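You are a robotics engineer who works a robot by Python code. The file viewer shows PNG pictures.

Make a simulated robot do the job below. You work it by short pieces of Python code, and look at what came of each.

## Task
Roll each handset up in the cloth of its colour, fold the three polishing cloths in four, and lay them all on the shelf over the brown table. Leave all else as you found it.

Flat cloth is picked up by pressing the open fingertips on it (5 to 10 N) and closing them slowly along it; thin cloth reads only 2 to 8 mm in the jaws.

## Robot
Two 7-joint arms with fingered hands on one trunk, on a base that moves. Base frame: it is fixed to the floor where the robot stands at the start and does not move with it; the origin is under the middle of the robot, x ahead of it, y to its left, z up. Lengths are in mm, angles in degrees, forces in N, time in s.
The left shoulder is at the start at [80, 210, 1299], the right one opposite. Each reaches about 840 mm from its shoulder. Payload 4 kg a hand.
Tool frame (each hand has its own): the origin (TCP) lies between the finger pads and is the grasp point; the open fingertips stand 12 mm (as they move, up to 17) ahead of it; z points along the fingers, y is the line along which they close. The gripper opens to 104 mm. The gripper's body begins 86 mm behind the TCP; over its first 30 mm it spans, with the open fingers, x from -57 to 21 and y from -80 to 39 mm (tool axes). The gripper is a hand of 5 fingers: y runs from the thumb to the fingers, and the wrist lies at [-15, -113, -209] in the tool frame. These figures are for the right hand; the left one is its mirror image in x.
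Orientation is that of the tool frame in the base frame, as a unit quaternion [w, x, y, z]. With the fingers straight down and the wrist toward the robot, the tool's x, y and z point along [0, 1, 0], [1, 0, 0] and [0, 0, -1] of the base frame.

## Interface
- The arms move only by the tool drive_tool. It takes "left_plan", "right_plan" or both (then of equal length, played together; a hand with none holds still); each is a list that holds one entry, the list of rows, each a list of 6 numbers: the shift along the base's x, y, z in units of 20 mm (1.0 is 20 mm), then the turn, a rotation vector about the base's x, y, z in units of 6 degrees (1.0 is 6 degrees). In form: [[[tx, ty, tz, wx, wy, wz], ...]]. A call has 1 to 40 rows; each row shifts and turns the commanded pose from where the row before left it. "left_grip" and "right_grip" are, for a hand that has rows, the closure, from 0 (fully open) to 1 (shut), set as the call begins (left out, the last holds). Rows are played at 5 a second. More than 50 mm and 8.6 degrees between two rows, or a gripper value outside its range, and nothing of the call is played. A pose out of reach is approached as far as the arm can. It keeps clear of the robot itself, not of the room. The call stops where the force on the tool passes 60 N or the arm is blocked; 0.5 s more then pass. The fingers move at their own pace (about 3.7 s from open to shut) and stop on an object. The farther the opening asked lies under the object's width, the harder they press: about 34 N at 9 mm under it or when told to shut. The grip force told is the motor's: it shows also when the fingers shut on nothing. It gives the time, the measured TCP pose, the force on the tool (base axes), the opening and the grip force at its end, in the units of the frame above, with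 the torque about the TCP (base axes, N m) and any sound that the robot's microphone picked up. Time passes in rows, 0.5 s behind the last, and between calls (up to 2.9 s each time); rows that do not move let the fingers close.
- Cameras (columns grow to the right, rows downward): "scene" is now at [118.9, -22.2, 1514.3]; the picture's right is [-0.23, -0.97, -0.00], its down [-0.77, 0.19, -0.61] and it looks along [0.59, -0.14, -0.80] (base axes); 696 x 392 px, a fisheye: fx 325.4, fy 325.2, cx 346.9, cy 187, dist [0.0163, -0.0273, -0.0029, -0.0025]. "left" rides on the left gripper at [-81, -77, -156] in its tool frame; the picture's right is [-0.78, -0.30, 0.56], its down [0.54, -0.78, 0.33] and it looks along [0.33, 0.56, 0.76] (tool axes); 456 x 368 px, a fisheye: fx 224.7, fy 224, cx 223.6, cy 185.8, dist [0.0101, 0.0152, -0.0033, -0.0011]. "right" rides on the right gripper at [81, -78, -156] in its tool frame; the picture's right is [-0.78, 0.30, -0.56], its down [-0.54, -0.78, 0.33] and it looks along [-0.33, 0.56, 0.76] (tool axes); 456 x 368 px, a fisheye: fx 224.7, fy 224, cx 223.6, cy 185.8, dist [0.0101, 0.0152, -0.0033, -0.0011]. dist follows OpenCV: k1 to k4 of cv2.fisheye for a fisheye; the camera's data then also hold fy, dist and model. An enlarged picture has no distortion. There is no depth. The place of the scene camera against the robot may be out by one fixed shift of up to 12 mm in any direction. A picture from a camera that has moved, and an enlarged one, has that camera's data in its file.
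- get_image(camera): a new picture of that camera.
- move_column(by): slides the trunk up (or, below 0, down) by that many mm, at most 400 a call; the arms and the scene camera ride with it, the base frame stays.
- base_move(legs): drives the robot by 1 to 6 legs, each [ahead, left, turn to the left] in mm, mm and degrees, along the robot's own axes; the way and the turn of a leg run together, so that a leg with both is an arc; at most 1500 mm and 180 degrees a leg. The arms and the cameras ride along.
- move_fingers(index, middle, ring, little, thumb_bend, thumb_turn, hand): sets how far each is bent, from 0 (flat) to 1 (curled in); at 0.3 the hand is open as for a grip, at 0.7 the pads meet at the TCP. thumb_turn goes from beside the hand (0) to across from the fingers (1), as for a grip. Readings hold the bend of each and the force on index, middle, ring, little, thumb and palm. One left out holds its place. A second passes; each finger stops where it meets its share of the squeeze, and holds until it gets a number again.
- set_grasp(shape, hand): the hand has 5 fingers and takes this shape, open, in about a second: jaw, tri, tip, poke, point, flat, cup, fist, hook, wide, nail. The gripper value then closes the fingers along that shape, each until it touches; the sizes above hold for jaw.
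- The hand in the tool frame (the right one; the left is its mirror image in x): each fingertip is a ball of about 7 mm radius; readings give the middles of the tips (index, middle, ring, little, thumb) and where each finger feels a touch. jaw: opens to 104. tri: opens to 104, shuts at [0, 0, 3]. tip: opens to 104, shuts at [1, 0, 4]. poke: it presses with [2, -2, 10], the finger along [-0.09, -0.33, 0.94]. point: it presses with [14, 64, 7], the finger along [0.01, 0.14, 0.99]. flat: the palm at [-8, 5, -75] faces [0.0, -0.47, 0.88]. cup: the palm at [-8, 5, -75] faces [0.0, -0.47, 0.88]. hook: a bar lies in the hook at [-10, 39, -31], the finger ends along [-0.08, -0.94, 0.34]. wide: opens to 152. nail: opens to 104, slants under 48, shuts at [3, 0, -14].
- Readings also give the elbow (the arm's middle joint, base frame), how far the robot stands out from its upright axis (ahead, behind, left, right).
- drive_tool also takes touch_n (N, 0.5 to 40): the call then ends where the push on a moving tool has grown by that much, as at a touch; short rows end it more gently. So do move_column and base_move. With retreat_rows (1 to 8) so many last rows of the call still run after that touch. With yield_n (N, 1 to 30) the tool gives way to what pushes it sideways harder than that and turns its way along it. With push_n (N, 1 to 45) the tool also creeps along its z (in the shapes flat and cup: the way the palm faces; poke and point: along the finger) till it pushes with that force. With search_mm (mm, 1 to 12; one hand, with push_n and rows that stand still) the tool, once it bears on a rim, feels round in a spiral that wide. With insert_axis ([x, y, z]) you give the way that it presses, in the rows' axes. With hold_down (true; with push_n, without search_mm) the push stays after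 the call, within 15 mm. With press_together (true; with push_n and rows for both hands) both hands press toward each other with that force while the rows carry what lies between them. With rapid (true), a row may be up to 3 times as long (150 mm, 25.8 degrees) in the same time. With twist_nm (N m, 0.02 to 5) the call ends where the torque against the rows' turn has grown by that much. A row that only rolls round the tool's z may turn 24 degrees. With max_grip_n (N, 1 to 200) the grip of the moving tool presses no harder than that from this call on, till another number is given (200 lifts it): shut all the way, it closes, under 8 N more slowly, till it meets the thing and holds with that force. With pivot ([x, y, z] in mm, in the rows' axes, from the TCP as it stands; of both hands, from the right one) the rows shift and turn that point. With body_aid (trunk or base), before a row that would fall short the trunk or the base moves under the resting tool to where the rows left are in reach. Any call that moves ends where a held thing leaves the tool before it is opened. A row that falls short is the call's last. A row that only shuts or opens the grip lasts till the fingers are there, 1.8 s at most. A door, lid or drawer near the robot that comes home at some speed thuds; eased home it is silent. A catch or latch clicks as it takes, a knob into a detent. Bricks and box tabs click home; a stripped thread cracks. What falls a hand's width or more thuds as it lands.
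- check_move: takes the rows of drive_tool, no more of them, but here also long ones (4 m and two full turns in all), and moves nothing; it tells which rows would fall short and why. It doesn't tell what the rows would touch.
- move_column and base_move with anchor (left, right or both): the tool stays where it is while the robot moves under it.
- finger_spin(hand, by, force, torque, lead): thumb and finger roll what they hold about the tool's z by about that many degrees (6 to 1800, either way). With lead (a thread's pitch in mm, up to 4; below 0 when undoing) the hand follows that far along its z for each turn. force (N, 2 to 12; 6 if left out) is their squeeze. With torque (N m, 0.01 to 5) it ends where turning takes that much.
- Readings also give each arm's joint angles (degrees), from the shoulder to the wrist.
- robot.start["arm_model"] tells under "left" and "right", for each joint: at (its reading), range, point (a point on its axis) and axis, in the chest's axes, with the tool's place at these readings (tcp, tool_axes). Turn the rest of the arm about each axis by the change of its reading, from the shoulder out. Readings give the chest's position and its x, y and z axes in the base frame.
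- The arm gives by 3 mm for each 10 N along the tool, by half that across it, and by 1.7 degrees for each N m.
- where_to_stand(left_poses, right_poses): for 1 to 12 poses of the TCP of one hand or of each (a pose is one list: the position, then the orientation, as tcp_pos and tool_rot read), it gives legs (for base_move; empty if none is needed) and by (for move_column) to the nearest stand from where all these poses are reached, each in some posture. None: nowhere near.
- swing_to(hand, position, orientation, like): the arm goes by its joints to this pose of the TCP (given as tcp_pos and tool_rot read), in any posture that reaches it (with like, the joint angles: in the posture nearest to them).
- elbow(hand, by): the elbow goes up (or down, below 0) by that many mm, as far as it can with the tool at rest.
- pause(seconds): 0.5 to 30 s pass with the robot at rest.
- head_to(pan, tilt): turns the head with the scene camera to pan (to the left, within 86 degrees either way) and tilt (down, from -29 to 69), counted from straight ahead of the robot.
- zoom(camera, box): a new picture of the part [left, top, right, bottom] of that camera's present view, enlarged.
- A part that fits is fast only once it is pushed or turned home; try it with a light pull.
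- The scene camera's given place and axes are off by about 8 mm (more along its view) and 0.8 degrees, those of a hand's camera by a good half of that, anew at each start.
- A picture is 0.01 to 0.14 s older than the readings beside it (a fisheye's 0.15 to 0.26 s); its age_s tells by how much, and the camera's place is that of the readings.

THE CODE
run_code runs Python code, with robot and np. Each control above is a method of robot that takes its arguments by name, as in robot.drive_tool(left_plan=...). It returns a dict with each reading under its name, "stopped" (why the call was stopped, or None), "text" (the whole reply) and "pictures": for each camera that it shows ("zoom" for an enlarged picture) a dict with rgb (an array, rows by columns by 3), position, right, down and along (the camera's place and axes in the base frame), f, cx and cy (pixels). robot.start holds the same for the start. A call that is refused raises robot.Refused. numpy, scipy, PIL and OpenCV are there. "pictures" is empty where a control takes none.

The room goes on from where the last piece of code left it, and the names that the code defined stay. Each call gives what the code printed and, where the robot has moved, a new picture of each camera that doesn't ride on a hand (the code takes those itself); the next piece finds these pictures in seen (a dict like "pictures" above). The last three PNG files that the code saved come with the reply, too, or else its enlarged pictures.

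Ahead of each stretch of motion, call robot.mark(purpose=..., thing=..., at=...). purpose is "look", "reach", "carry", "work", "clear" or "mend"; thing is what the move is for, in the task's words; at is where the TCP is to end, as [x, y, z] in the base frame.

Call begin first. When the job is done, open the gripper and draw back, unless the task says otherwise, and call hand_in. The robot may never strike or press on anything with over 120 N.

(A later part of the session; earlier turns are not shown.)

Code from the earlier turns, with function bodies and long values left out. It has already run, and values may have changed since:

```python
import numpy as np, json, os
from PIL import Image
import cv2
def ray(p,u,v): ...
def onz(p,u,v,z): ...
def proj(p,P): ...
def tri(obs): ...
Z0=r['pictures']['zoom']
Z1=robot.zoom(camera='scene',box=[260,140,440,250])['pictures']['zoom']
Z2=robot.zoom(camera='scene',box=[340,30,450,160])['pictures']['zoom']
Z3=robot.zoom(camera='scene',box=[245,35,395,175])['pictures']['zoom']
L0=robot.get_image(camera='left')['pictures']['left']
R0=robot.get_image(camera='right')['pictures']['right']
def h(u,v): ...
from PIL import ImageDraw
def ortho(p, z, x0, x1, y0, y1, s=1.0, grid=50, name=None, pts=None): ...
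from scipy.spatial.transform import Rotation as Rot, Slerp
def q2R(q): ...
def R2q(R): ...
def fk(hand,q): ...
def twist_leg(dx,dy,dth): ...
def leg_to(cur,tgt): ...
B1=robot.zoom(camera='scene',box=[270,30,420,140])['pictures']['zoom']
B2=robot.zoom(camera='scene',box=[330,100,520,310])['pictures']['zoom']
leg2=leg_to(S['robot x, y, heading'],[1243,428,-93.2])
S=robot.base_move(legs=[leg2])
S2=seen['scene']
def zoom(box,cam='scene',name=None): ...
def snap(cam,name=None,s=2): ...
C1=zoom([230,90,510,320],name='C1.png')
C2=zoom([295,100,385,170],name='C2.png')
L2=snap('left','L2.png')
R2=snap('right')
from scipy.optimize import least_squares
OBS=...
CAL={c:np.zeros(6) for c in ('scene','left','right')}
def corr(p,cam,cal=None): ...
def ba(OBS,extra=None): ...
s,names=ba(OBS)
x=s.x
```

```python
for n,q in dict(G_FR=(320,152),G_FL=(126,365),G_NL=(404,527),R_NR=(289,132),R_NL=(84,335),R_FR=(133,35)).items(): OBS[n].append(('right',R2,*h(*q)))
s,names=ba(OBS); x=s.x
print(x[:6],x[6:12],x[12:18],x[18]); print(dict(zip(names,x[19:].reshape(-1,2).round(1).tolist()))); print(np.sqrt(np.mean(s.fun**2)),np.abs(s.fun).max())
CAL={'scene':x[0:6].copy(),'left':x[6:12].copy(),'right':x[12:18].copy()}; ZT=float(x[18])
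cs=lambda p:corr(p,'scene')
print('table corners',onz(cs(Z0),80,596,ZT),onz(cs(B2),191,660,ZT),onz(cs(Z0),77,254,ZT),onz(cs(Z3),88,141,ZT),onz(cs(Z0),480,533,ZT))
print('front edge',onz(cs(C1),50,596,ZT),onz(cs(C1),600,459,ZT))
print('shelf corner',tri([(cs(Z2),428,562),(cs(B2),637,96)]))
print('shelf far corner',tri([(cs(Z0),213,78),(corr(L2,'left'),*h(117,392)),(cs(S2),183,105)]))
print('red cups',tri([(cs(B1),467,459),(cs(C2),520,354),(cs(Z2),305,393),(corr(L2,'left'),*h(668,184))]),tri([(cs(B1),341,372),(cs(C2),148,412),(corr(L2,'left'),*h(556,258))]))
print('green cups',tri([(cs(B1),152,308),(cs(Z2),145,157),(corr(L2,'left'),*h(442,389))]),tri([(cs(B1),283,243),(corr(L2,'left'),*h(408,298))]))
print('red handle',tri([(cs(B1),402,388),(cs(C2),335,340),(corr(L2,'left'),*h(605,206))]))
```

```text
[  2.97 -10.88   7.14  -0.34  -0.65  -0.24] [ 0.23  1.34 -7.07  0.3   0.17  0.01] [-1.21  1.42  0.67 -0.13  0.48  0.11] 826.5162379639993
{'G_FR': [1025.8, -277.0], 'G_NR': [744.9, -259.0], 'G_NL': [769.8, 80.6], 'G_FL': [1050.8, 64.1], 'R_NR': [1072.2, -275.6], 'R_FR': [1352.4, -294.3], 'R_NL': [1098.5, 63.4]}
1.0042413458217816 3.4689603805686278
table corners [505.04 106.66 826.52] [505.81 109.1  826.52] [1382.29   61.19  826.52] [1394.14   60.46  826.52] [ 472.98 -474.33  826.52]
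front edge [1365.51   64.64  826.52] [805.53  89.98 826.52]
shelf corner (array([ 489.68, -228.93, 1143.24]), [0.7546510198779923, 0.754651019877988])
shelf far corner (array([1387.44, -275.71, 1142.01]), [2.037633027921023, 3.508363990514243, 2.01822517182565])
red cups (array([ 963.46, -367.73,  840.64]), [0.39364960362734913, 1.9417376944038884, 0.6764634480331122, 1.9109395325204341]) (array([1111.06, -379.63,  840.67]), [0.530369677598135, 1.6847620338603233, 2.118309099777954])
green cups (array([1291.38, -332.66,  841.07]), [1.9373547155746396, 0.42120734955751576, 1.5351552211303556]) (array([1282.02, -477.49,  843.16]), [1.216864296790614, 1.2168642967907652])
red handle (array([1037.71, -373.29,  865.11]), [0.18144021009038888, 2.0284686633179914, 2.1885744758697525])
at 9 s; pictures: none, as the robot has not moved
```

```python
np.set_printoptions(precision=1,suppress=True)
TH=np.radians(-93.1); O=np.array([505.,108.,0])
RT=Rot.from_euler('z',TH); MT=RT.as_matrix()
def T2B(p): return np.asarray(p,float)@MT.T+O
def B2T(p): return (np.asarray(p,float)-O)@MT
R0m=Rot.from_matrix(np.array([[0,1,0],[1,0,0],[0,0,-1.]]).T)
def ori(yaw=0,pitch=0,roll=0):
    return Rot.from_euler('z',yaw,degrees=True)*Rot.from_euler('y',-pitch,degrees=True)*Rot.from_euler('x',roll,degrees=True)*R0m
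def ypr(R):
    e=(R*R0m.inv()).as_euler('ZYX',degrees=True); return np.array([e[0],-e[1],e[2]])
def P(u,v,hgt,yaw=0,pitch=0,roll=0): return (np.array([u,v,ZT+hgt],float),ori(yaw,pitch,roll))
def pose(hand): return (B2T(S[hand+'_tcp_pos']),RT.inv()*q2R(S[hand+'_tool_rot']))
def hh(p): return np.array([p[0],p[1],p[2]-ZT])
def dense(way,rnd=25):
    # way: list of poses; returns dense samples with rounded corners
    ps=[];qs=[];seg=[]
    for i,((p0,r0),(p1,r1)) in enumerate(zip(way[:-1],way[1:])):
        rv=(r1*r0.inv()).as_rotvec()
        L=max(np.linalg.norm(p1-p0),np.degrees(np.linalg.norm(rv))*5.0,1); n=int(np.ceil(L))
        for k in range(n):
            ps.append(p0+(p1-p0)*k/n); qs.append((Rot.from_rotvec(rv*k/n)*r0).as_quat())
    ps.append(way[-1][0]); qs.append(way[-1][1].as_quat())
    ps=np.array(ps); qs=np.array(qs)
    for i in range(1,len(qs)):
        if qs[i]@qs[i-1]<0: qs[i]=-qs[i]
    if rnd>0:
        A=np.hstack([ps,qs]); B=A.copy(); n=len(A)
        for i in range(n):
            w=min(rnd,i,n-1-i); B[i]=A[i-w:i+w+1].mean(0)
        ps,qs=B[:,:3],B[:,3:]
    return ps,qs/np.linalg.norm(qs,axis=1)[:,None]
def prof(n,ease=True):
    v=np.ones(n)
    if ease and n>=5: v[0]=.5; v[-1]=.35; v[-2]=.7
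    elif ease and n>=3: v[0]=.7; v[-1]=.5
    return np.r_[0,np.cumsum(v)]/v.sum()
def nrows(L,step,ease=True):
    n=1
    while np.diff(prof(n,ease)).max()*L>step: n+=1
    return n
def sample(ps,qs,n,ease=True):
    s=prof(n,ease)*(len(ps)-1); out=[]
    for t in s:
        i=min(int(t),len(ps)-2); f=t-i
        out.append((ps[i]*(1-f)+ps[i+1]*f,Rot.from_quat(qs[i]*(1-f)+qs[i+1]*f)))
    return out
def torows(seq):
    rows=[]
    for (p0,r0),(p1,r1) in zip(seq[:-1],seq[1:]):
        rows.append([float(a) for a in np.r_[MT@(p1-p0)/20,MT@np.degrees((r1*r0.inv()).as_rotvec())/6]])
    return rows
def plan(left=None,right=None,step=35,rnd=25,n=None,ease=True,hold=0):
    D={k:dense([pose(k)]+list(w),rnd) for k,w in (('left',left),('right',right)) if w is not None}
    if n is None: n=max(nrows(len(d[0])-1,step,ease) for d in D.values())
    return {k+'_plan':[torows(sample(*d,n,ease))+[[0.]*6]*hold] for k,d in D.items()}
def rep(hands=('left','right')):
    if S['stopped']: print('STOPPED:',S['stopped'])
    for k in hands:
        p,R=pose(k); print(k[0].upper(),hh(p),'ypr',ypr(R),'F',np.array(S[k+'_wrist_force'])@MT,'w',S[k+'_grip_width'],'gf',S[k+'_finger_force'],'ff',S[k+'_finger forces'],'q',np.round(S[k+'_joint angles']).astype(int).tolist())
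    extra=[l for l in S['text'].split('\n') if not any(l.startswith(a) for a in ('left_','right_','t:','trunk travel','robot x','stands out','chest','head pan'))]
    if extra: print(extra)
def go(left=None,right=None,step=35,rnd=25,n=None,ease=True,hold=0,quiet=False,**kw):
    global S
    S=robot.drive_tool(**plan(left,right,step,rnd,n,ease,hold),**kw)
    if not quiet or S['stopped']: rep([k for k,w in (('left',left),('right',right)) if w is not None])
    return S
def chk(left=None,right=None,step=35,rnd=25):
    r=robot.check_move(**plan(left,right,step,rnd)); print(r['text']); return r
def mark(purpose,thing,p): robot.mark(purpose=purpose,thing=thing,at=[float(a) for a in T2B(p[0] if isinstance(p,tuple) else p)])
def orthoT(p,cam,u0,u1,v0,v1,s=1.5,hgt=0,grid=50,name=None,pts=None,raw=False):
    q=corr(p,cam)
    us=u1-np.arange(int((u1-u0)*s))/s; vs=v1-np.arange(int((v1-v0)*s))/s
    U,V=np.meshgrid(us,vs,indexing='ij')
    uv=proj(q,T2B(np.stack([U,V,np.full_like(U,ZT+hgt)],-1))).astype(np.float32)
    im=cv2.remap(p['rgb'],uv[...,0],uv[...,1],cv2.INTER_CUBIC)
    if raw: return im
    I=Image.fromarray(im); d=ImageDraw.Draw(I,'RGBA')
    if grid:
        for x in range(int(np.ceil(u0/grid))*grid,int(u1)+1,grid):
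            y=(u1-x)*s; d.line([(0,y),(I.width,y)],fill=(255,255,255,45)); d.text((2,y-10),str(x),fill=(255,255,0,255))
        for y in range(int(np.ceil(v0/grid))*grid,int(v1)+1,grid):
            x=(v1-y)*s; d.line([(x,0),(x,I.height)],fill=(255,255,255,45)); d.text((x+2,2),str(y),fill=(255,255,0,255))
    for a in (pts or []):
        x=(v1-a[1])*s; y=(u1-a[0])*s; d.ellipse([x-3,y-3,x+3,y+3],outline=(255,0,255,255))
    if name: I.save(name)
    return I
def baseT():
    b=S['robot x, y, heading']; return np.r_[B2T([b[0],b[1],0])[:2],b[2]-np.degrees(TH)]
orthoT(C1,'scene',-30,600,100,920,s=1.15,name='o0.png')
orthoT(L2,'left',-30,600,100,920,s=1.15,name='o1.png')
print('base',baseT()); rep()
for n_,q in dict(rc1=[963.5,-367.7,840.6],rc2=[1111,-379.6,840.7],rh=[1037.7,-373.3,865],gc1=[1291.4,-332.7,841],gc2=[1282,-477.5,843],sh1=[489.7,-228.9,1143],sh2=[1387.4,-275.7,1142]).items(): print(n_,hh(B2T(q)))
r=chk(right=[P(380,545,110,0,22),P(451,558,38,-1.5,22)])
```

```text
base [-355.3  717.2   -0.3]
L [220.9 718.1 227.6] ypr [-0.5 -0.1  0.1] F [ 0.8 -0.8  0.1] w 103.7 gf 0.1 ff [0.0, 0.0, 0.0, 0.0, 0.0, 0.0] q [-21, 44, -9, 82, -11, -93, 25]
R [ -7.4 364.5 218.4] ypr [-0.5 -0.   0.2] F [ 1.3 -2.3  2.4] w 103.7 gf 0.0 ff [0.1, 0.0, 0.1, 0.1, 0.0, 0.1] q [93, 22, -54, 129, 40, -104, -13]
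['cut short: leg 1']
rc1 [450.2 483.6  14.1]
rc2 [454.1 631.5  14.2]
rh [451.8 557.9  38.5]
gc1 [397.5 809.1  14.5]
gc2 [542.6 807.5  16.5]
sh1 [337.2   2.9 316.5]
sh2 [335.4 901.9 315.5]
right hand would fall short: row 17 (row 17: joint 4 at its end (1 is at the shoulder); short by 13.0 mm and 0.0 degrees; the last pose is in reach with the trunk moved by -50.0 mm; with body_aid the robot looks for a place from which the rows are in reach)
right fingertips at the last pose, as now bent (base frame): [[1040.0, -427.0, 884.0], [1023.0, -426.0, 883.0], [1006.0, -424.0, 887.0], [992.0, -413.0, 904.0], [1043.0, -318.0, 841.0]]
at 9 s; pictures: scene, o0.png, o1.png
```

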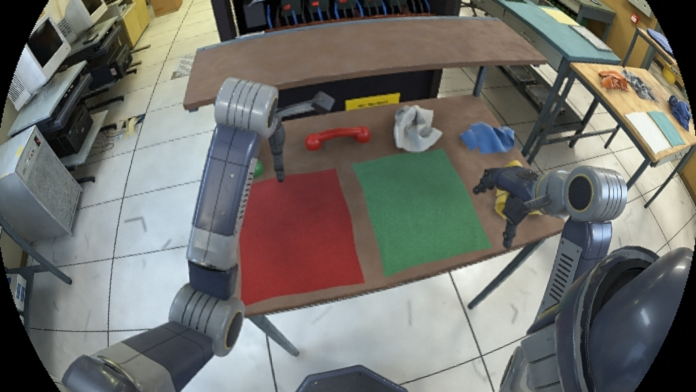

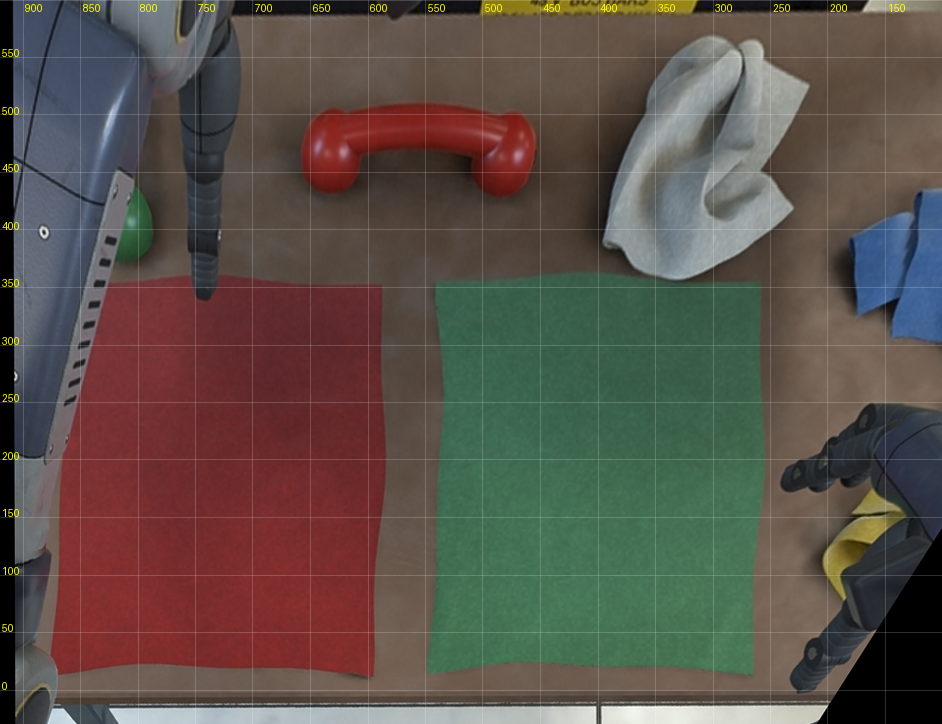

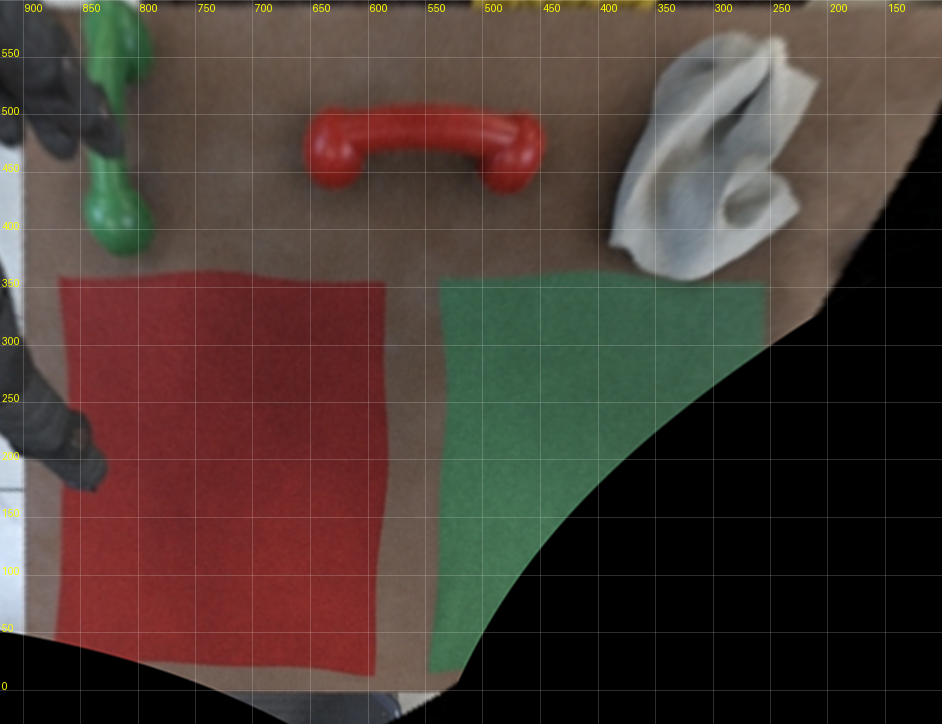

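```python
print(S['text']); print({k:v for k,v in S.items() if k not in ('text','pictures') and not k.startswith(('left','right'))})
print(open('now.json').read()[:1500])
```

```text
t: 8.9
left_tcp_pos: [1210.1, -151.4, 1054.1]
left_tool_rot: [-0.001, 1.0, -0.031, 0.001]
left_wrist_force: [-0.8, -0.8, 0.1]
left_ft_torque: [0.2, -0.02, 0.03]
left_grip_width: 103.7
left_finger_force: 0.1
left_shape: jaw
left_bend: [0.3, 0.3, 0.3, 0.3, 0.3, 0.97]
left_finger forces: [0.0, 0.0, 0.0, 0.0, 0.0, 0.0]
left_fingertips: [[-6.4, 58.2, 3.4], [10.8, 59.0, 3.6], [27.6, 60.1, -0.1], [43.3, 56.7, -19.2], [-0.2, -59.3, 2.3]]
left_joint angles: [-20.6, 44.5, -8.9, 82.4, -10.7, -93.4, 25.0]
left_elbow: [1367.0, 150.0, 1071.0]
right_tcp_pos: [869.4, 95.7, 1044.9]
right_tool_rot: [0.0, 1.0, -0.031, 0.002]
right_wrist_force: [-2.4, -1.2, 2.4]
right_ft_torque: [0.39, -0.32, 0.19]
right_grip_width: 103.7
right_finger_force: 0.0
right_shape: jaw
right_bend: [0.3, 0.3, 0.3, 0.3, 0.3, 0.97]
right_finger forces: [0.1, 0.0, 0.1, 0.1, 0.0, 0.1]
right_fingertips: [[6.1, 58.2, 3.5], [-10.5, 59.9, 3.4], [-27.8, 58.9, 0.3], [-42.6, 56.7, -18.7], [-0.1, -58.9, 1.9]]
right_joint angles: [93.3, 21.9, -53.7, 129.2, 39.9, -103.5, -13.4]
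right_elbow: [927.0, 384.0, 1016.0]
trunk travel left (down, up): [-674.0, 166.0]
robot x, y, heading: [1240.4, 424.0, -93.4]
stands out: [650.0, 270.0, 290.0, 410.0]
chest position: [1238.5, 420.0, 1298.7]
chest axes: [[-0.0602, -0.9982, -0.0023], [0.9982, -0.0602, 0.0006], [-0.0007, -0.0022, 1.0]]
head pan, tilt: [-13.6, 52.6]
cut short: leg 1
{'stopped': None, 't': 8.9, 'trunk travel left (down, up)': [-674.0, 166.0], 'robot x, y, heading': [1240.4, 424.0, -93.4], 'stands out': [650.0, 270.0, 290.0, 410.0], 'chest position': [1238.5, 420.0, 1298.7], 'chest axes': [[-0.0602, -0.9982, -0.0023], [0.9982, -0.0602, 0.0006], [-0.0007, -0.0022, 1.0]], 'head pan, tilt': [-13.6, 52.6], 'cut short': 'leg 1'}
{"scene": "pics/020_scene"}
at 9 s; pictures: none, as the robot has not moved
```

```python
g=P(452,563,37,-1.5,22)
mark('reach','red handset',g)
S=robot.move_column(by=-75); rep()
go(left=[P(40,955,150,-15,0,-4)],right=[P(300,530,135,-1,18),P(425,563,104,-1.5,22)],left_grip=0.62,right_grip=0.40,step=42)
R3=snap('right','R3.png')
orthoT(R3,'right',330,600,420,720,s=2.5,hgt=38,name='o1.png')
```

```text
L [220.6 717.3 153.3] ypr [-0.5 -0.1  0.1] F [ 1.5 -0.6  1.2] w 103.7 gf 0.0 ff [0.0, 0.0, 0.1, 0.0, 0.0, 0.1] q [-21, 45, -9, 82, -11, -94, 25]
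R [ -8.1 364.5 143.7] ypr [-0.5  0.1  0.2] F [-0.9  2.6  0.4] w 103.7 gf 0.0 ff [0.0, 0.0, 0.0, 0.1, 0.0, 0.1] q [94, 22, -54, 129, 40, -104, -13]
L [ 39.3 956.5 149.8] ypr [-14.8  -0.2  -3.9] F [ 1.3 -0.8 -0.2] w 40.3 gf 0.1 ff [0.1, 0.0, 0.0, 0.1, 0.0, 0.0] q [13, 17, 12, 128, 24, -114, -22]
R [423.9 564.  104.4] ypr [-1.5 22.   0.1] F [-1.3 -0.7  0.3] w 61.9 gf 0.0 ff [0.1, 0.0, 0.0, 0.0, 0.0, 0.0] q [13, 59, -51, 48, 10, -40, 37]
["left joints allow a turn about the tool's z of: [210.0, -240.0]", "right joints allow a turn about the tool's z of: [60.0, -60.0]"]
at 14 s; pictures: scene, R3.png, o1.png
```

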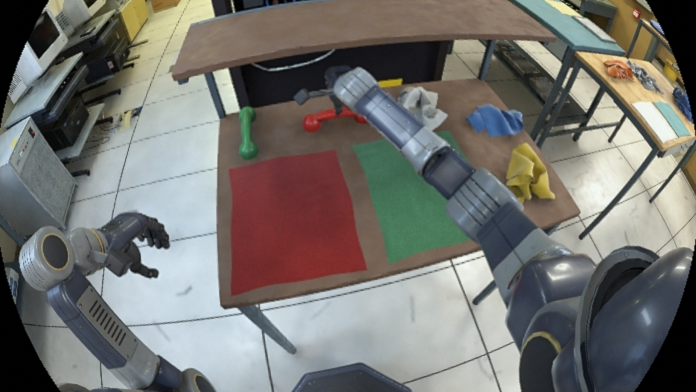

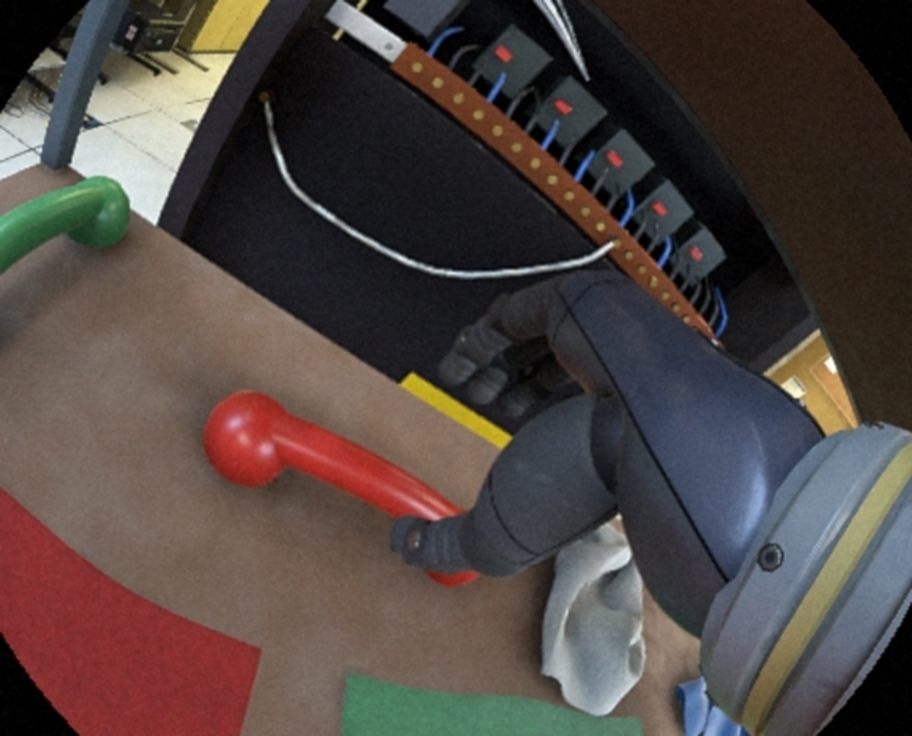

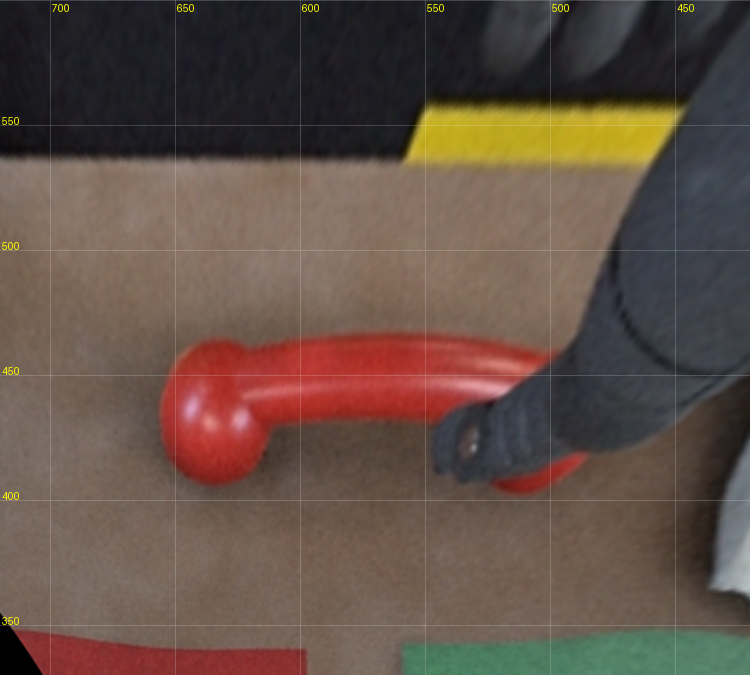

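```python
go(right=[P(451,563,36,-1.5,22)],step=22)
go(right=[pose('right')],n=5,right_grip=1.0,max_grip_n=25)
print(S['right_fingertips'])
R4=snap('right','R4.png')
```

```text
R [451.9 563.2  36.2] ypr [-1.3 22.1  0.1] F [-0.8 -1.6  2.1] w 61.9 gf 0.0 ff [0.1, 0.0, 0.0, 0.0, 0.1, 0.0] q [4, 61, -49, 23, 9, -22, 40]
["right joints allow a turn about the tool's z of: [30.0, 0.0]"]
R [451.5 563.2  36.6] ypr [-1.3 22.   0. ] F [ 0.4 -1.3  3.1] w 24.3 gf 25.7 ff [13.0, 5.7, 2.8, 0.0, 20.6, 0.1] q [4, 61, -49, 23, 9, -23, 40]
["right joints allow a turn about the tool's z of: [30.0, 0.0]"]
[[7.0, 17.1, 3.4], [-9.8, 17.7, 3.1], [-27.3, 17.6, -0.4], [-42.9, 40.0, -11.7], [0.6, -23.1, 3.4]]
at 18 s; pictures: scene, R4.png
```

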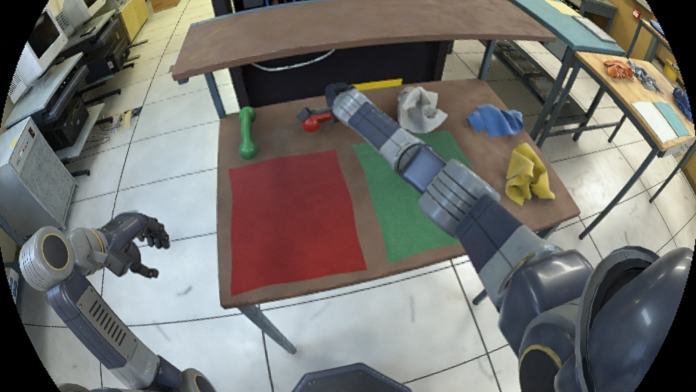

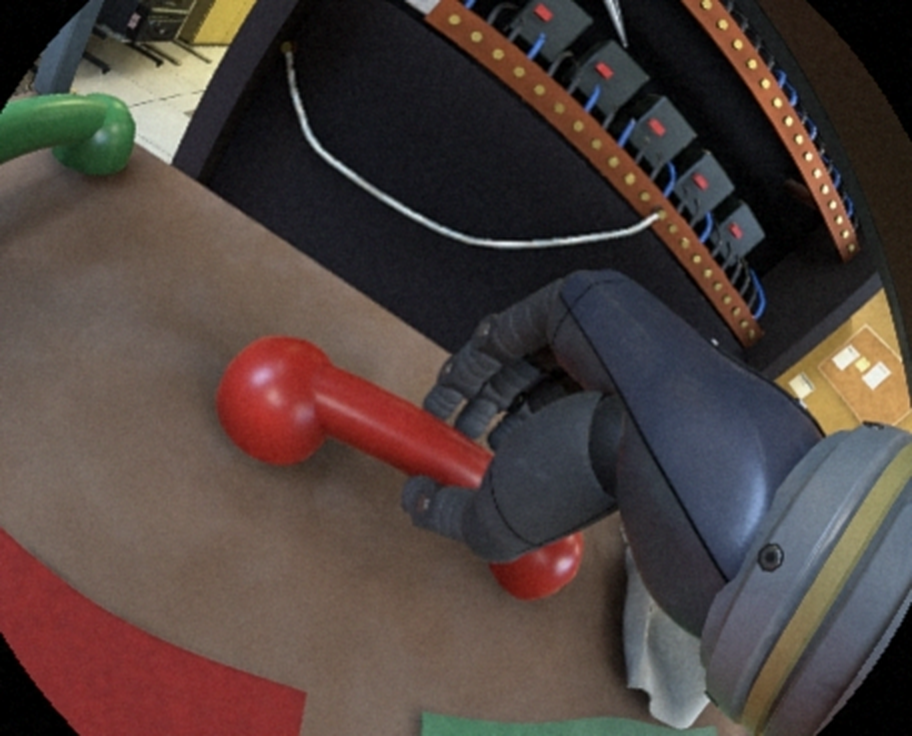

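```python
g=P(171,738,38,-0.3,22)
mark('carry','red handset',g)
go(right=[P(435,570,80,-1.3,22),P(200,725,85,-.3,22),P(171,738,50,-.3,22)],step=38)
R5=snap('right','R5.png')
go(right=[P(171,738,34,-.3,22)],n=4,ease=False,touch_n=5)
```

```text
R [170.1 738.2  49.8] ypr [-0.3 22.  -0.4] F [ 1.2 -0.3  0.8] w 23.6 gf 25.2 ff [12.3, 5.4, 2.4, 0.0, 20.1, 0.0] q [7, 25, -64, 91, -29, -71, 63]
["right joints allow a turn about the tool's z of: [140.0, -240.0]"]
R [171.6 737.8  36.7] ypr [-0.6 22.3  0.3] F [2.4 1.6 4.5] w 23.2 gf 24.8 ff [13.4, 5.3, 3.6, 0.0, 21.2, 0.0] q [8, 25, -65, 89, -29, -69, 65]
["right joints allow a turn about the tool's z of: [130.0, -240.0]"]
at 22 s; pictures: scene, R5.png
```

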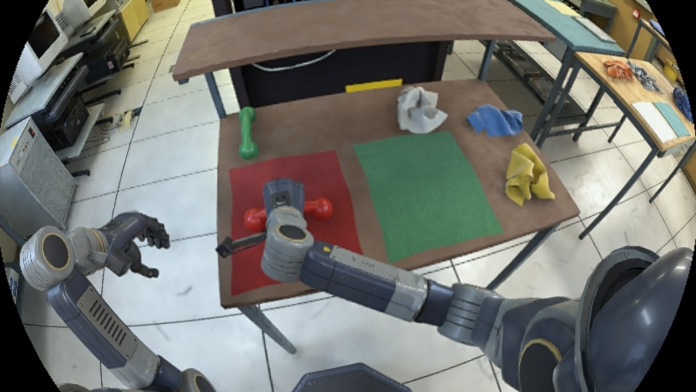

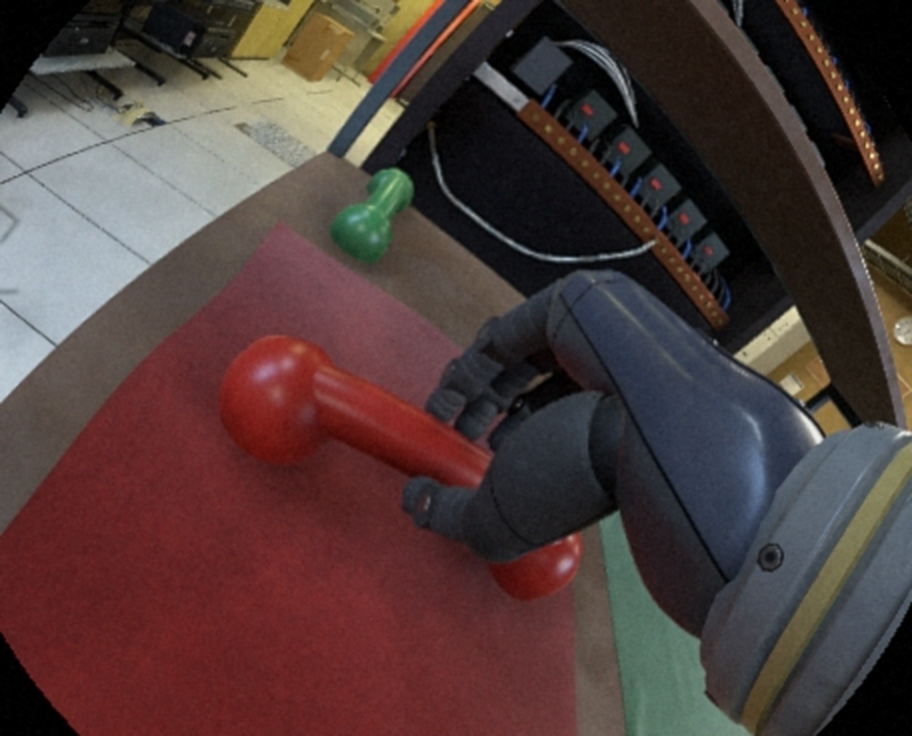

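```python
mark('clear','red handset',P(150,725,100))
go(right=[pose('right')],n=2,right_grip=0.55,quiet=True)
go(right=[P(150,730,92,0,20),P(90,665,80,10,6,3)],step=35)
mark('reach','red cloth',P(50,640,20))
S=robot.move_column(by=90); rep()
r=chk(left=[P(50,830,100,-14,0,-4),P(50,830,8,-14,0,-4),P(100,830,70,-14,-8,-4),P(190,830,65,-14,-25,-4)],right=[P(50,640,100,14,0,4),P(50,640,8,14,0,4),P(100,640,70,14,-8,4),P(190,640,65,14,-25,4)])
C3=zoom([215,130,400,310])
orthoT(C3,'scene',-30,420,540,920,s=2,name='o0.png')
```

```text
R [ 89.  664.   77.9] ypr [10.2  5.7  2.9] F [1.5 0.9 0.6] w 47.1 gf 0.0 ff [0.1, 0.1, 0.0, 0.0, 0.0, 0.0] q [32, 14, -64, 115, -2, -81, 26]
["right joints allow a turn about the tool's z of: [60.0, -230.0]"]
L [ 39.4 957.1 239.1] ypr [-14.8  -0.2  -4. ] F [ 1.1 -0.2 -0.6] w 40.3 gf 0.2 ff [0.0, 0.0, 0.0, 0.0, 0.0, 0.0] q [13, 17, 11, 127, 24, -114, -22]
R [ 89.6 664.6 166.7] ypr [10.2  5.6  2.9] F [ 0.5 -0.6  2.1] w 47.1 gf 0.1 ff [0.1, 0.1, 0.1, 0.1, 0.0, 0.1] q [32, 14, -64, 115, -2, -81, 26]
every row is in reach
left fingertips at the last pose, as now bent (base frame): [[1310.0, -146.0, 878.0], [1326.0, -151.0, 878.0], [1341.0, -158.0, 879.0], [1355.0, -169.0, 888.0], [1331.0, -102.0, 901.0]]
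right fingertips at the last pose, as now bent (base frame): [[1145.0, -141.0, 876.0], [1128.0, -143.0, 875.0], [1112.0, -148.0, 877.0], [1097.0, -157.0, 886.0], [1128.0, -86.0, 903.0]]
at 28 s; pictures: scene, o0.png
```

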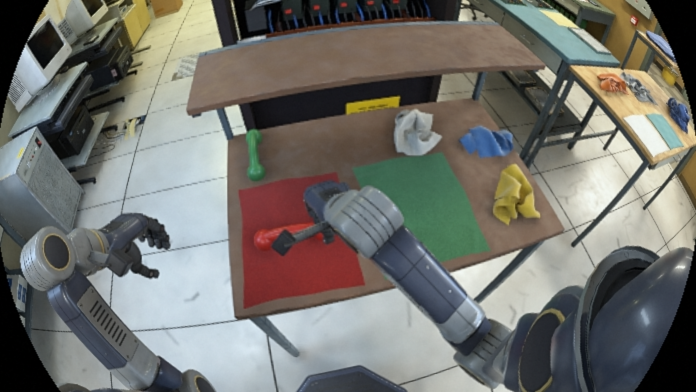

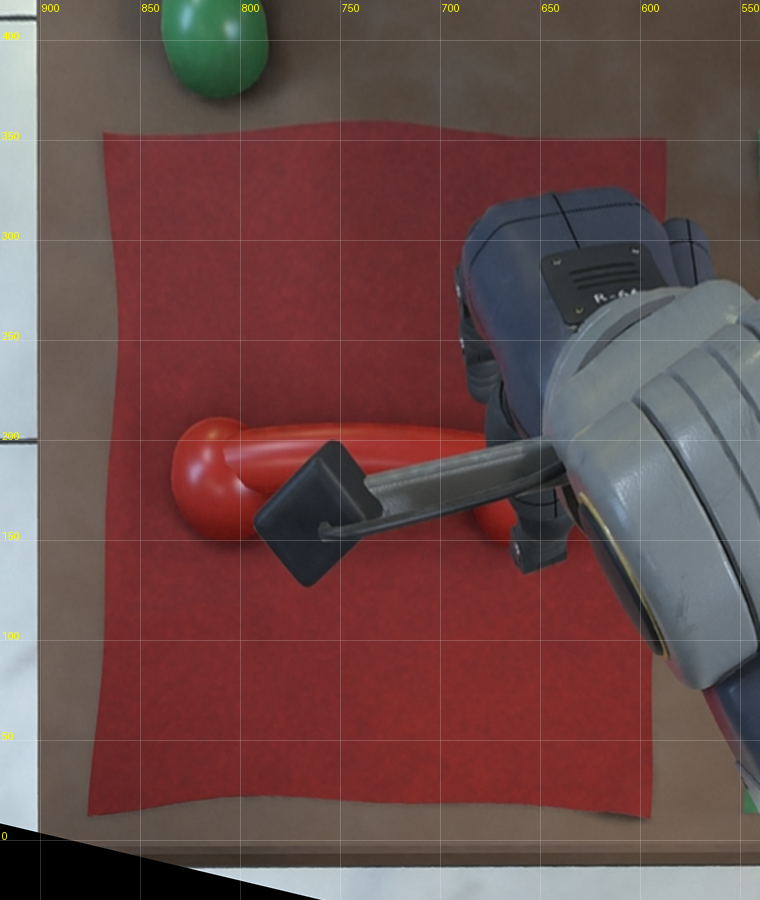

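```python
mark('reach','red cloth',P(50,640,12))
go(left=[P(50,845,80,-14,0,-4),P(50,830,18,-14,0,-4)],right=[P(52,640,70,14,0,4),P(50,640,18,14,0,4)],left_grip=0.635,right_grip=0.635,step=38)
go(left=[pose('left')],right=[pose('right')],n=6,push_n=7)
def tips(k):
    p,R=pose(k); return np.array([hh(p+R.apply(t)) for t in S[k+'_fingertips']])
print(tips('left')); print(tips('right'))
L5=snap('left','L5.png'); R5=snap('right','R5.png')
```

```text
L [ 49.2 829.7  18. ] ypr [-14.3   0.3  -4.1] F [1.6 0.3 0.5] w 38.8 gf 0.0 ff [0.0, 0.0, 0.0, 0.1, 0.0, 0.1] q [-3, -11, -5, 103, 7, -55, -6]
R [ 49.3 639.1  18.9] ypr [14.1  0.3  4.3] F [-0.8 -1.6  4.2] w 38.8 gf 0.0 ff [0.1, 0.1, 0.0, 0.0, 0.0, 0.1] q [44, -16, -50, 101, -1, -55, -12]
["left joints allow a turn about the tool's z of: [210.0, -110.0]", "right joints allow a turn about the tool's z of: [110.0, -210.0]"]
L [ 50.2 828.2   6.2] ypr [-14.1   0.5  -4. ] F [0.4 0.2 8.3] w 37.2 gf 0.1 ff [0.0, 0.2, 0.1, 0.0, 0.1, 0.0] q [-4, -11, -6, 100, 7, -52, -6]
R [ 49.6 639.9  13.4] ypr [14.1  0.3  4.3] F [ 1.1 -2.2  3.6] w 38.8 gf 0.1 ff [0.1, 0.1, 0.1, 0.0, 0.1, 0.0] q [43, -16, -50, 100, -1, -54, -12]
["left joints allow a turn about the tool's z of: [200.0, -120.0]", "right joints allow a turn about the tool's z of: [110.0, -210.0]"]
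[[ 72.9 816.4   3.3]
 [ 77.1 832.3   1.6]
 [ 82.8 847.7   5.2]
 [ 88.6 863.5  15.9]
 [ 24.3 834.8   3. ]]
[[ 72.9 653.1   9.5]
 [ 77.2 636.6   8.8]
 [ 81.5 619.6  10.5]
 [ 88.8 605.   22.8]
 [ 24.  634.5  10.1]]
at 32 s; pictures: scene, L5.png, R5.png
```

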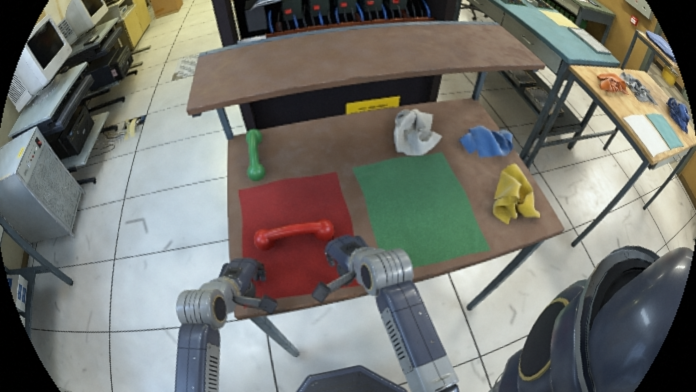

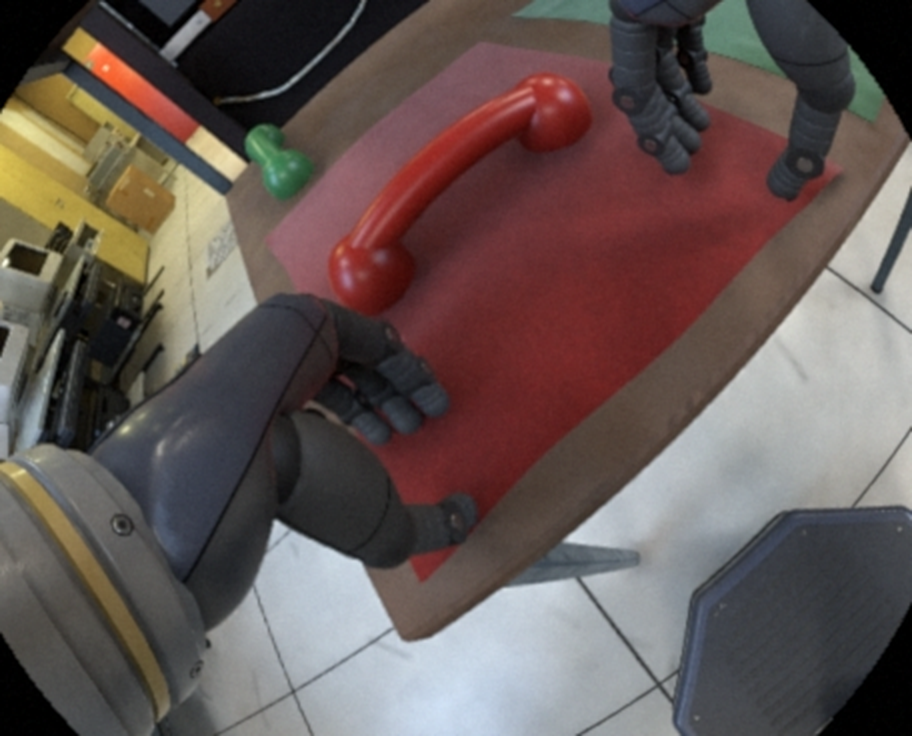

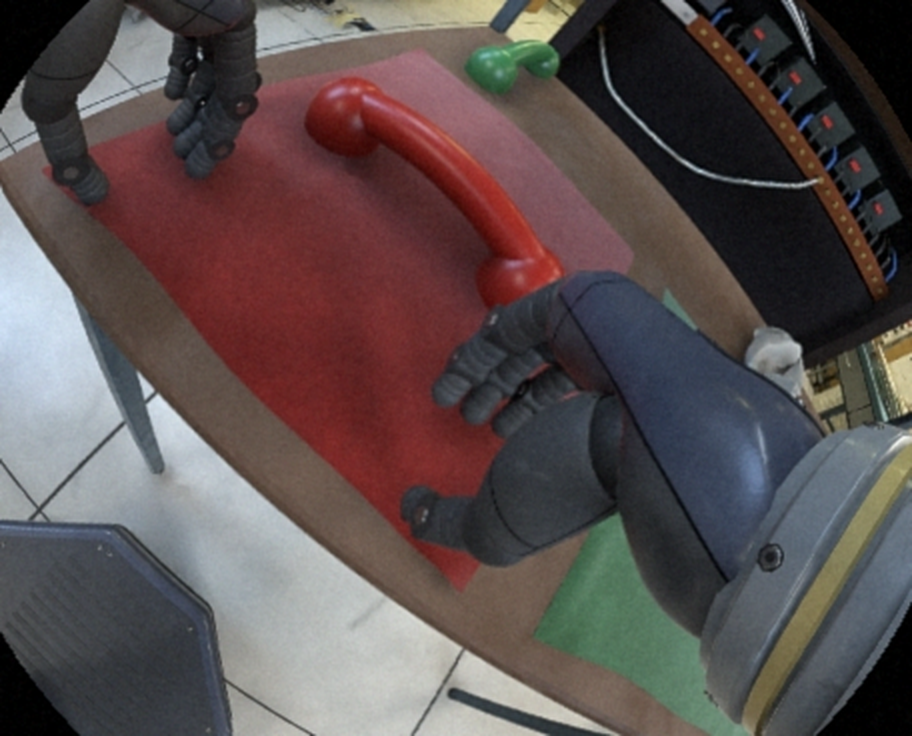

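```python
ZT=821.0
s,names=ba(OBS,extra=lambda x:[(x[18]-821.5)/0.5]); x=s.x
CAL={'scene':x[0:6].copy(),'left':x[6:12].copy(),'right':x[12:18].copy()}; print(CAL)
mark('work','red cloth',P(66,640,11))
go(right=[P(49.6,640,9.7,14,0,4)],n=3,hold=1)
go(left=[P(66,824,9.7,-14,0,-4)],right=[P(66,644,9.7,14,0,4)],n=7,ease=False,hold=3,left_grip=1,right_grip=1,max_grip_n=200)
print(tips('left')); print(tips('right'))
L5=snap('left','L5.png'); R5=snap('right','R5.png')
```

```text
{'scene': array([ 2. , -7.2,  6.7, -0.3, -0.6, -0.2]), 'left': array([ 0.9,  3.5, -4.9,  0.3,  0.2,  0. ]), 'right': array([-3. ,  3.4,  1.3, -0.2,  0.4,  0.1])}
R [ 49.8 639.7  12. ] ypr [14.1  0.2  3.8] F [ 2.6 -0.7  4.7] w 38.4 gf 0.0 ff [0.0, 0.1, 0.0, 0.0, 0.0, 0.0] q [43, -16, -50, 99, -2, -52, -11]
["right joints allow a turn about the tool's z of: [110.0, -210.0]"]
L [ 65.7 822.5  11.5] ypr [-13.9   0.1  -4. ] F [-0.1 -2.5 11.7] w 0.0 gf 34.0 ff [0.0, 0.1, 0.0, 0.0, 0.1, 0.1] q [-4, -8, -6, 98, 6, -53, -4]
R [ 65.  644.5  11.9] ypr [13.7  0.2  4.1] F [0.3 2.1 8.3] w 0.0 gf 33.8 ff [0.1, 0.7, 0.0, 0.1, 0.0, 0.0] q [44, -11, -55, 96, -2, -53, -5]
["left joints allow a turn about the tool's z of: [190.0, -190.0]", "right joints allow a turn about the tool's z of: [100.0, -200.0]"]
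[[ 65.5 816.4   8.3]
 [ 72.6 832.8   7.7]
 [ 71.4 849.3   8.2]
 [ 77.2 864.7  21.4]
 [ 61.1 824.1   8.4]]
[[ 67.3 651.7   8.9]
 [ 71.3 636.    7.6]
 [ 71.7 619.2   9.7]
 [ 76.9 602.3  20.6]
 [ 59.  643.7   8.4]]
at 36 s; pictures: scene, L5.png, R5.png
```

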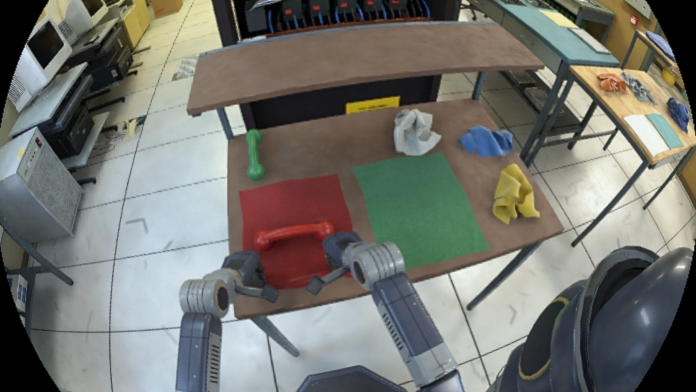

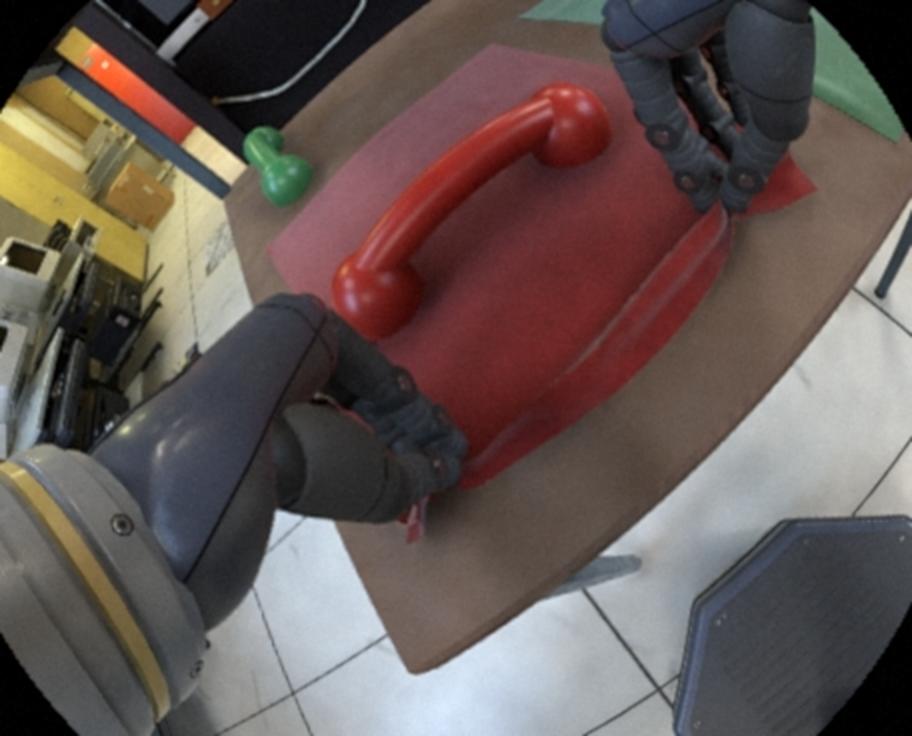

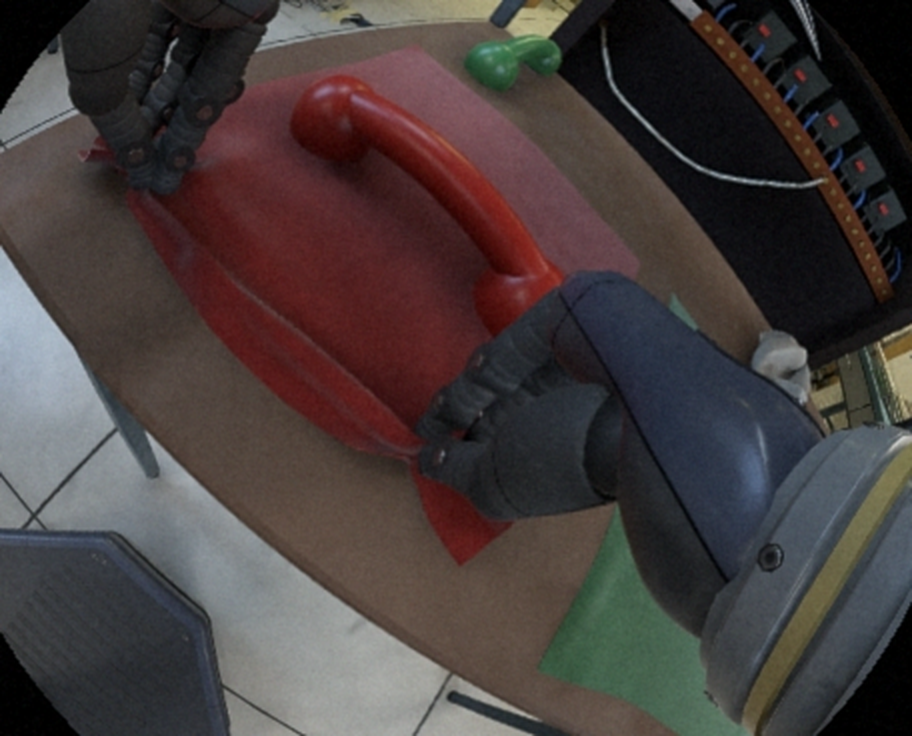

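```python
mark('work','red cloth',P(125,642,78))
go(left=[P(72,826,40,-14,-3,-4),P(95,827,66,-14,-8,-4),P(125,827,78,-14,-13,-4)],right=[P(72,642,40,14,-3,4),P(95,641,66,14,-8,4),P(125,641,78,14,-13,4)],step=20,rnd=12)
L5=snap('left','L5.png'); R5=snap('right','R5.png')
```

```text
L [124.  828.5  72.6] ypr [-14.  -13.7  -4. ] F [ 0.  -0.4  0. ] w 0.0 gf 17.2 ff [0.1, 0.0, 0.0, 0.1, 0.0, 0.1] q [-4, 16, -6, 90, 6, -83, -2]
R [125.6 640.9  74.3] ypr [ 14.2 -13.4   3.9] F [-1.   0.7  1.6] w 0.0 gf 33.9 ff [0.0, 0.0, 0.0, 0.0, 0.1, 0.0] q [27, 28, -59, 88, 20, -78, 21]
["left joints allow a turn about the tool's z of: [130.0, -150.0]", "right joints allow a turn about the tool's z of: [140.0, -120.0]"]
at 38 s; pictures: scene, L5.png, R5.png
```

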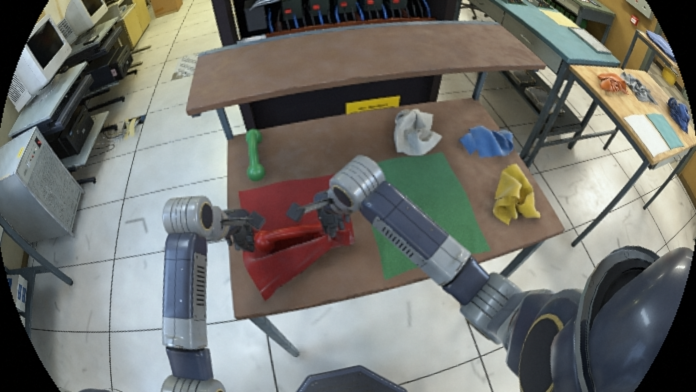

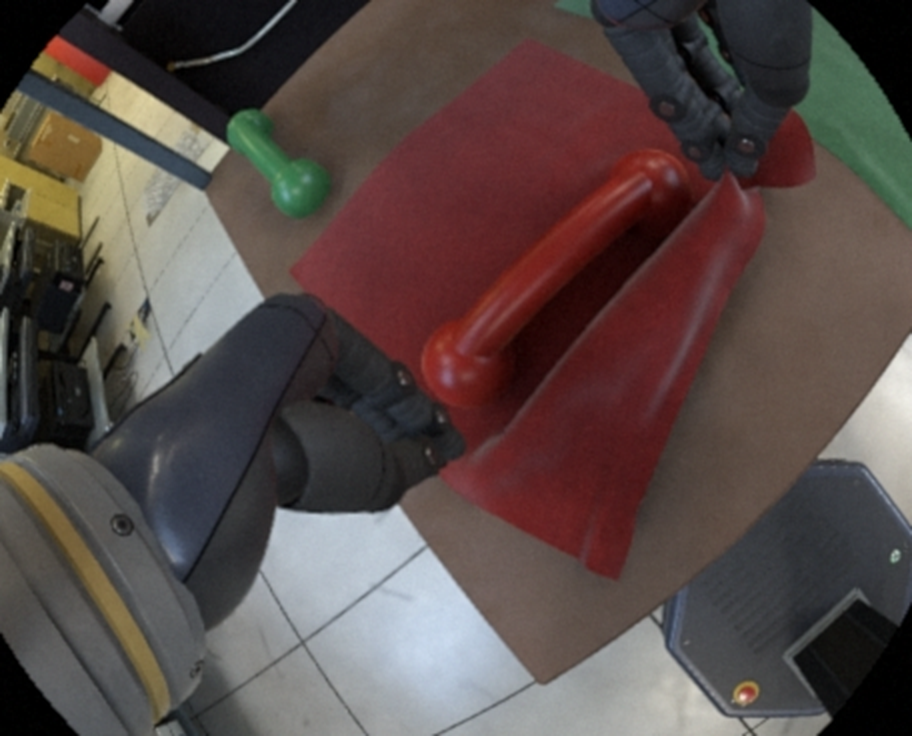

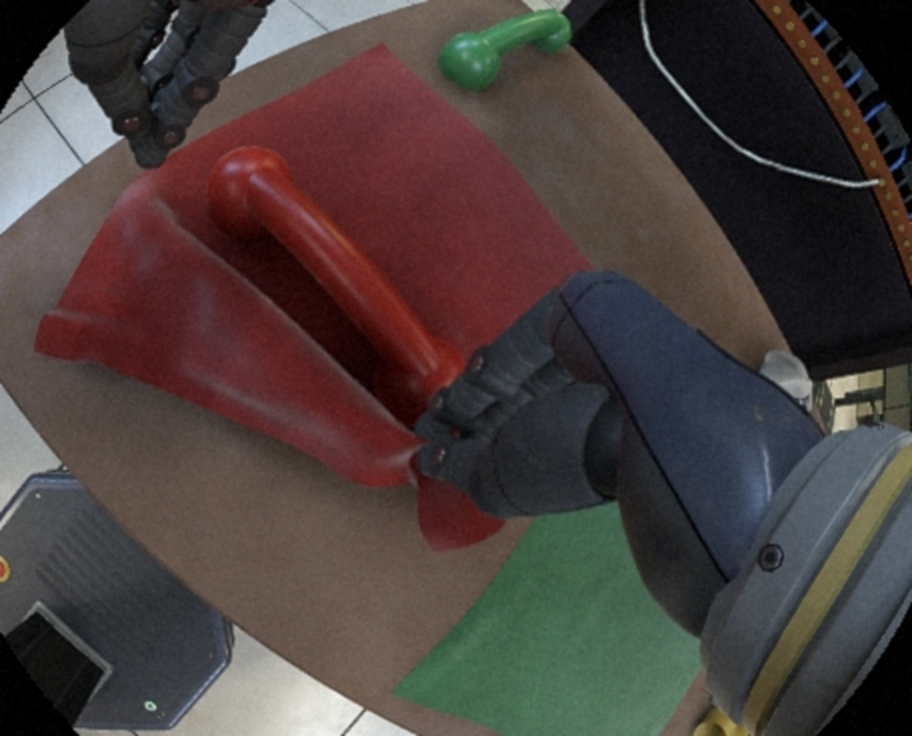

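```python
zoom([310,40,420,130],'left','a.png')
zoom([190,180,280,280],'right','b.png')
orthoT(L5,'left',-30,300,600,920,s=2.4,name='o0.png')
print(S['left_fingertips'],S['right_fingertips'],S['left_bend'],S['right_bend'])
```

```text
[[-6.8, 0.6, 4.0], [11.9, 5.7, 5.1], [26.2, 3.4, 0.9], [43.3, 5.6, -12.0], [1.8, 4.3, 0.1]] [[5.9, 4.5, 4.5], [-12.5, 1.5, 3.6], [-26.2, 0.5, 0.3], [-43.0, 1.6, -11.8], [0.5, -4.1, 3.2]] [0.71, 0.7, 0.71, 0.71, 0.7, 1.0] [0.69, 0.71, 0.72, 0.72, 0.7, 1.0]
at 38 s; pictures: a.png, b.png, o0.png
```

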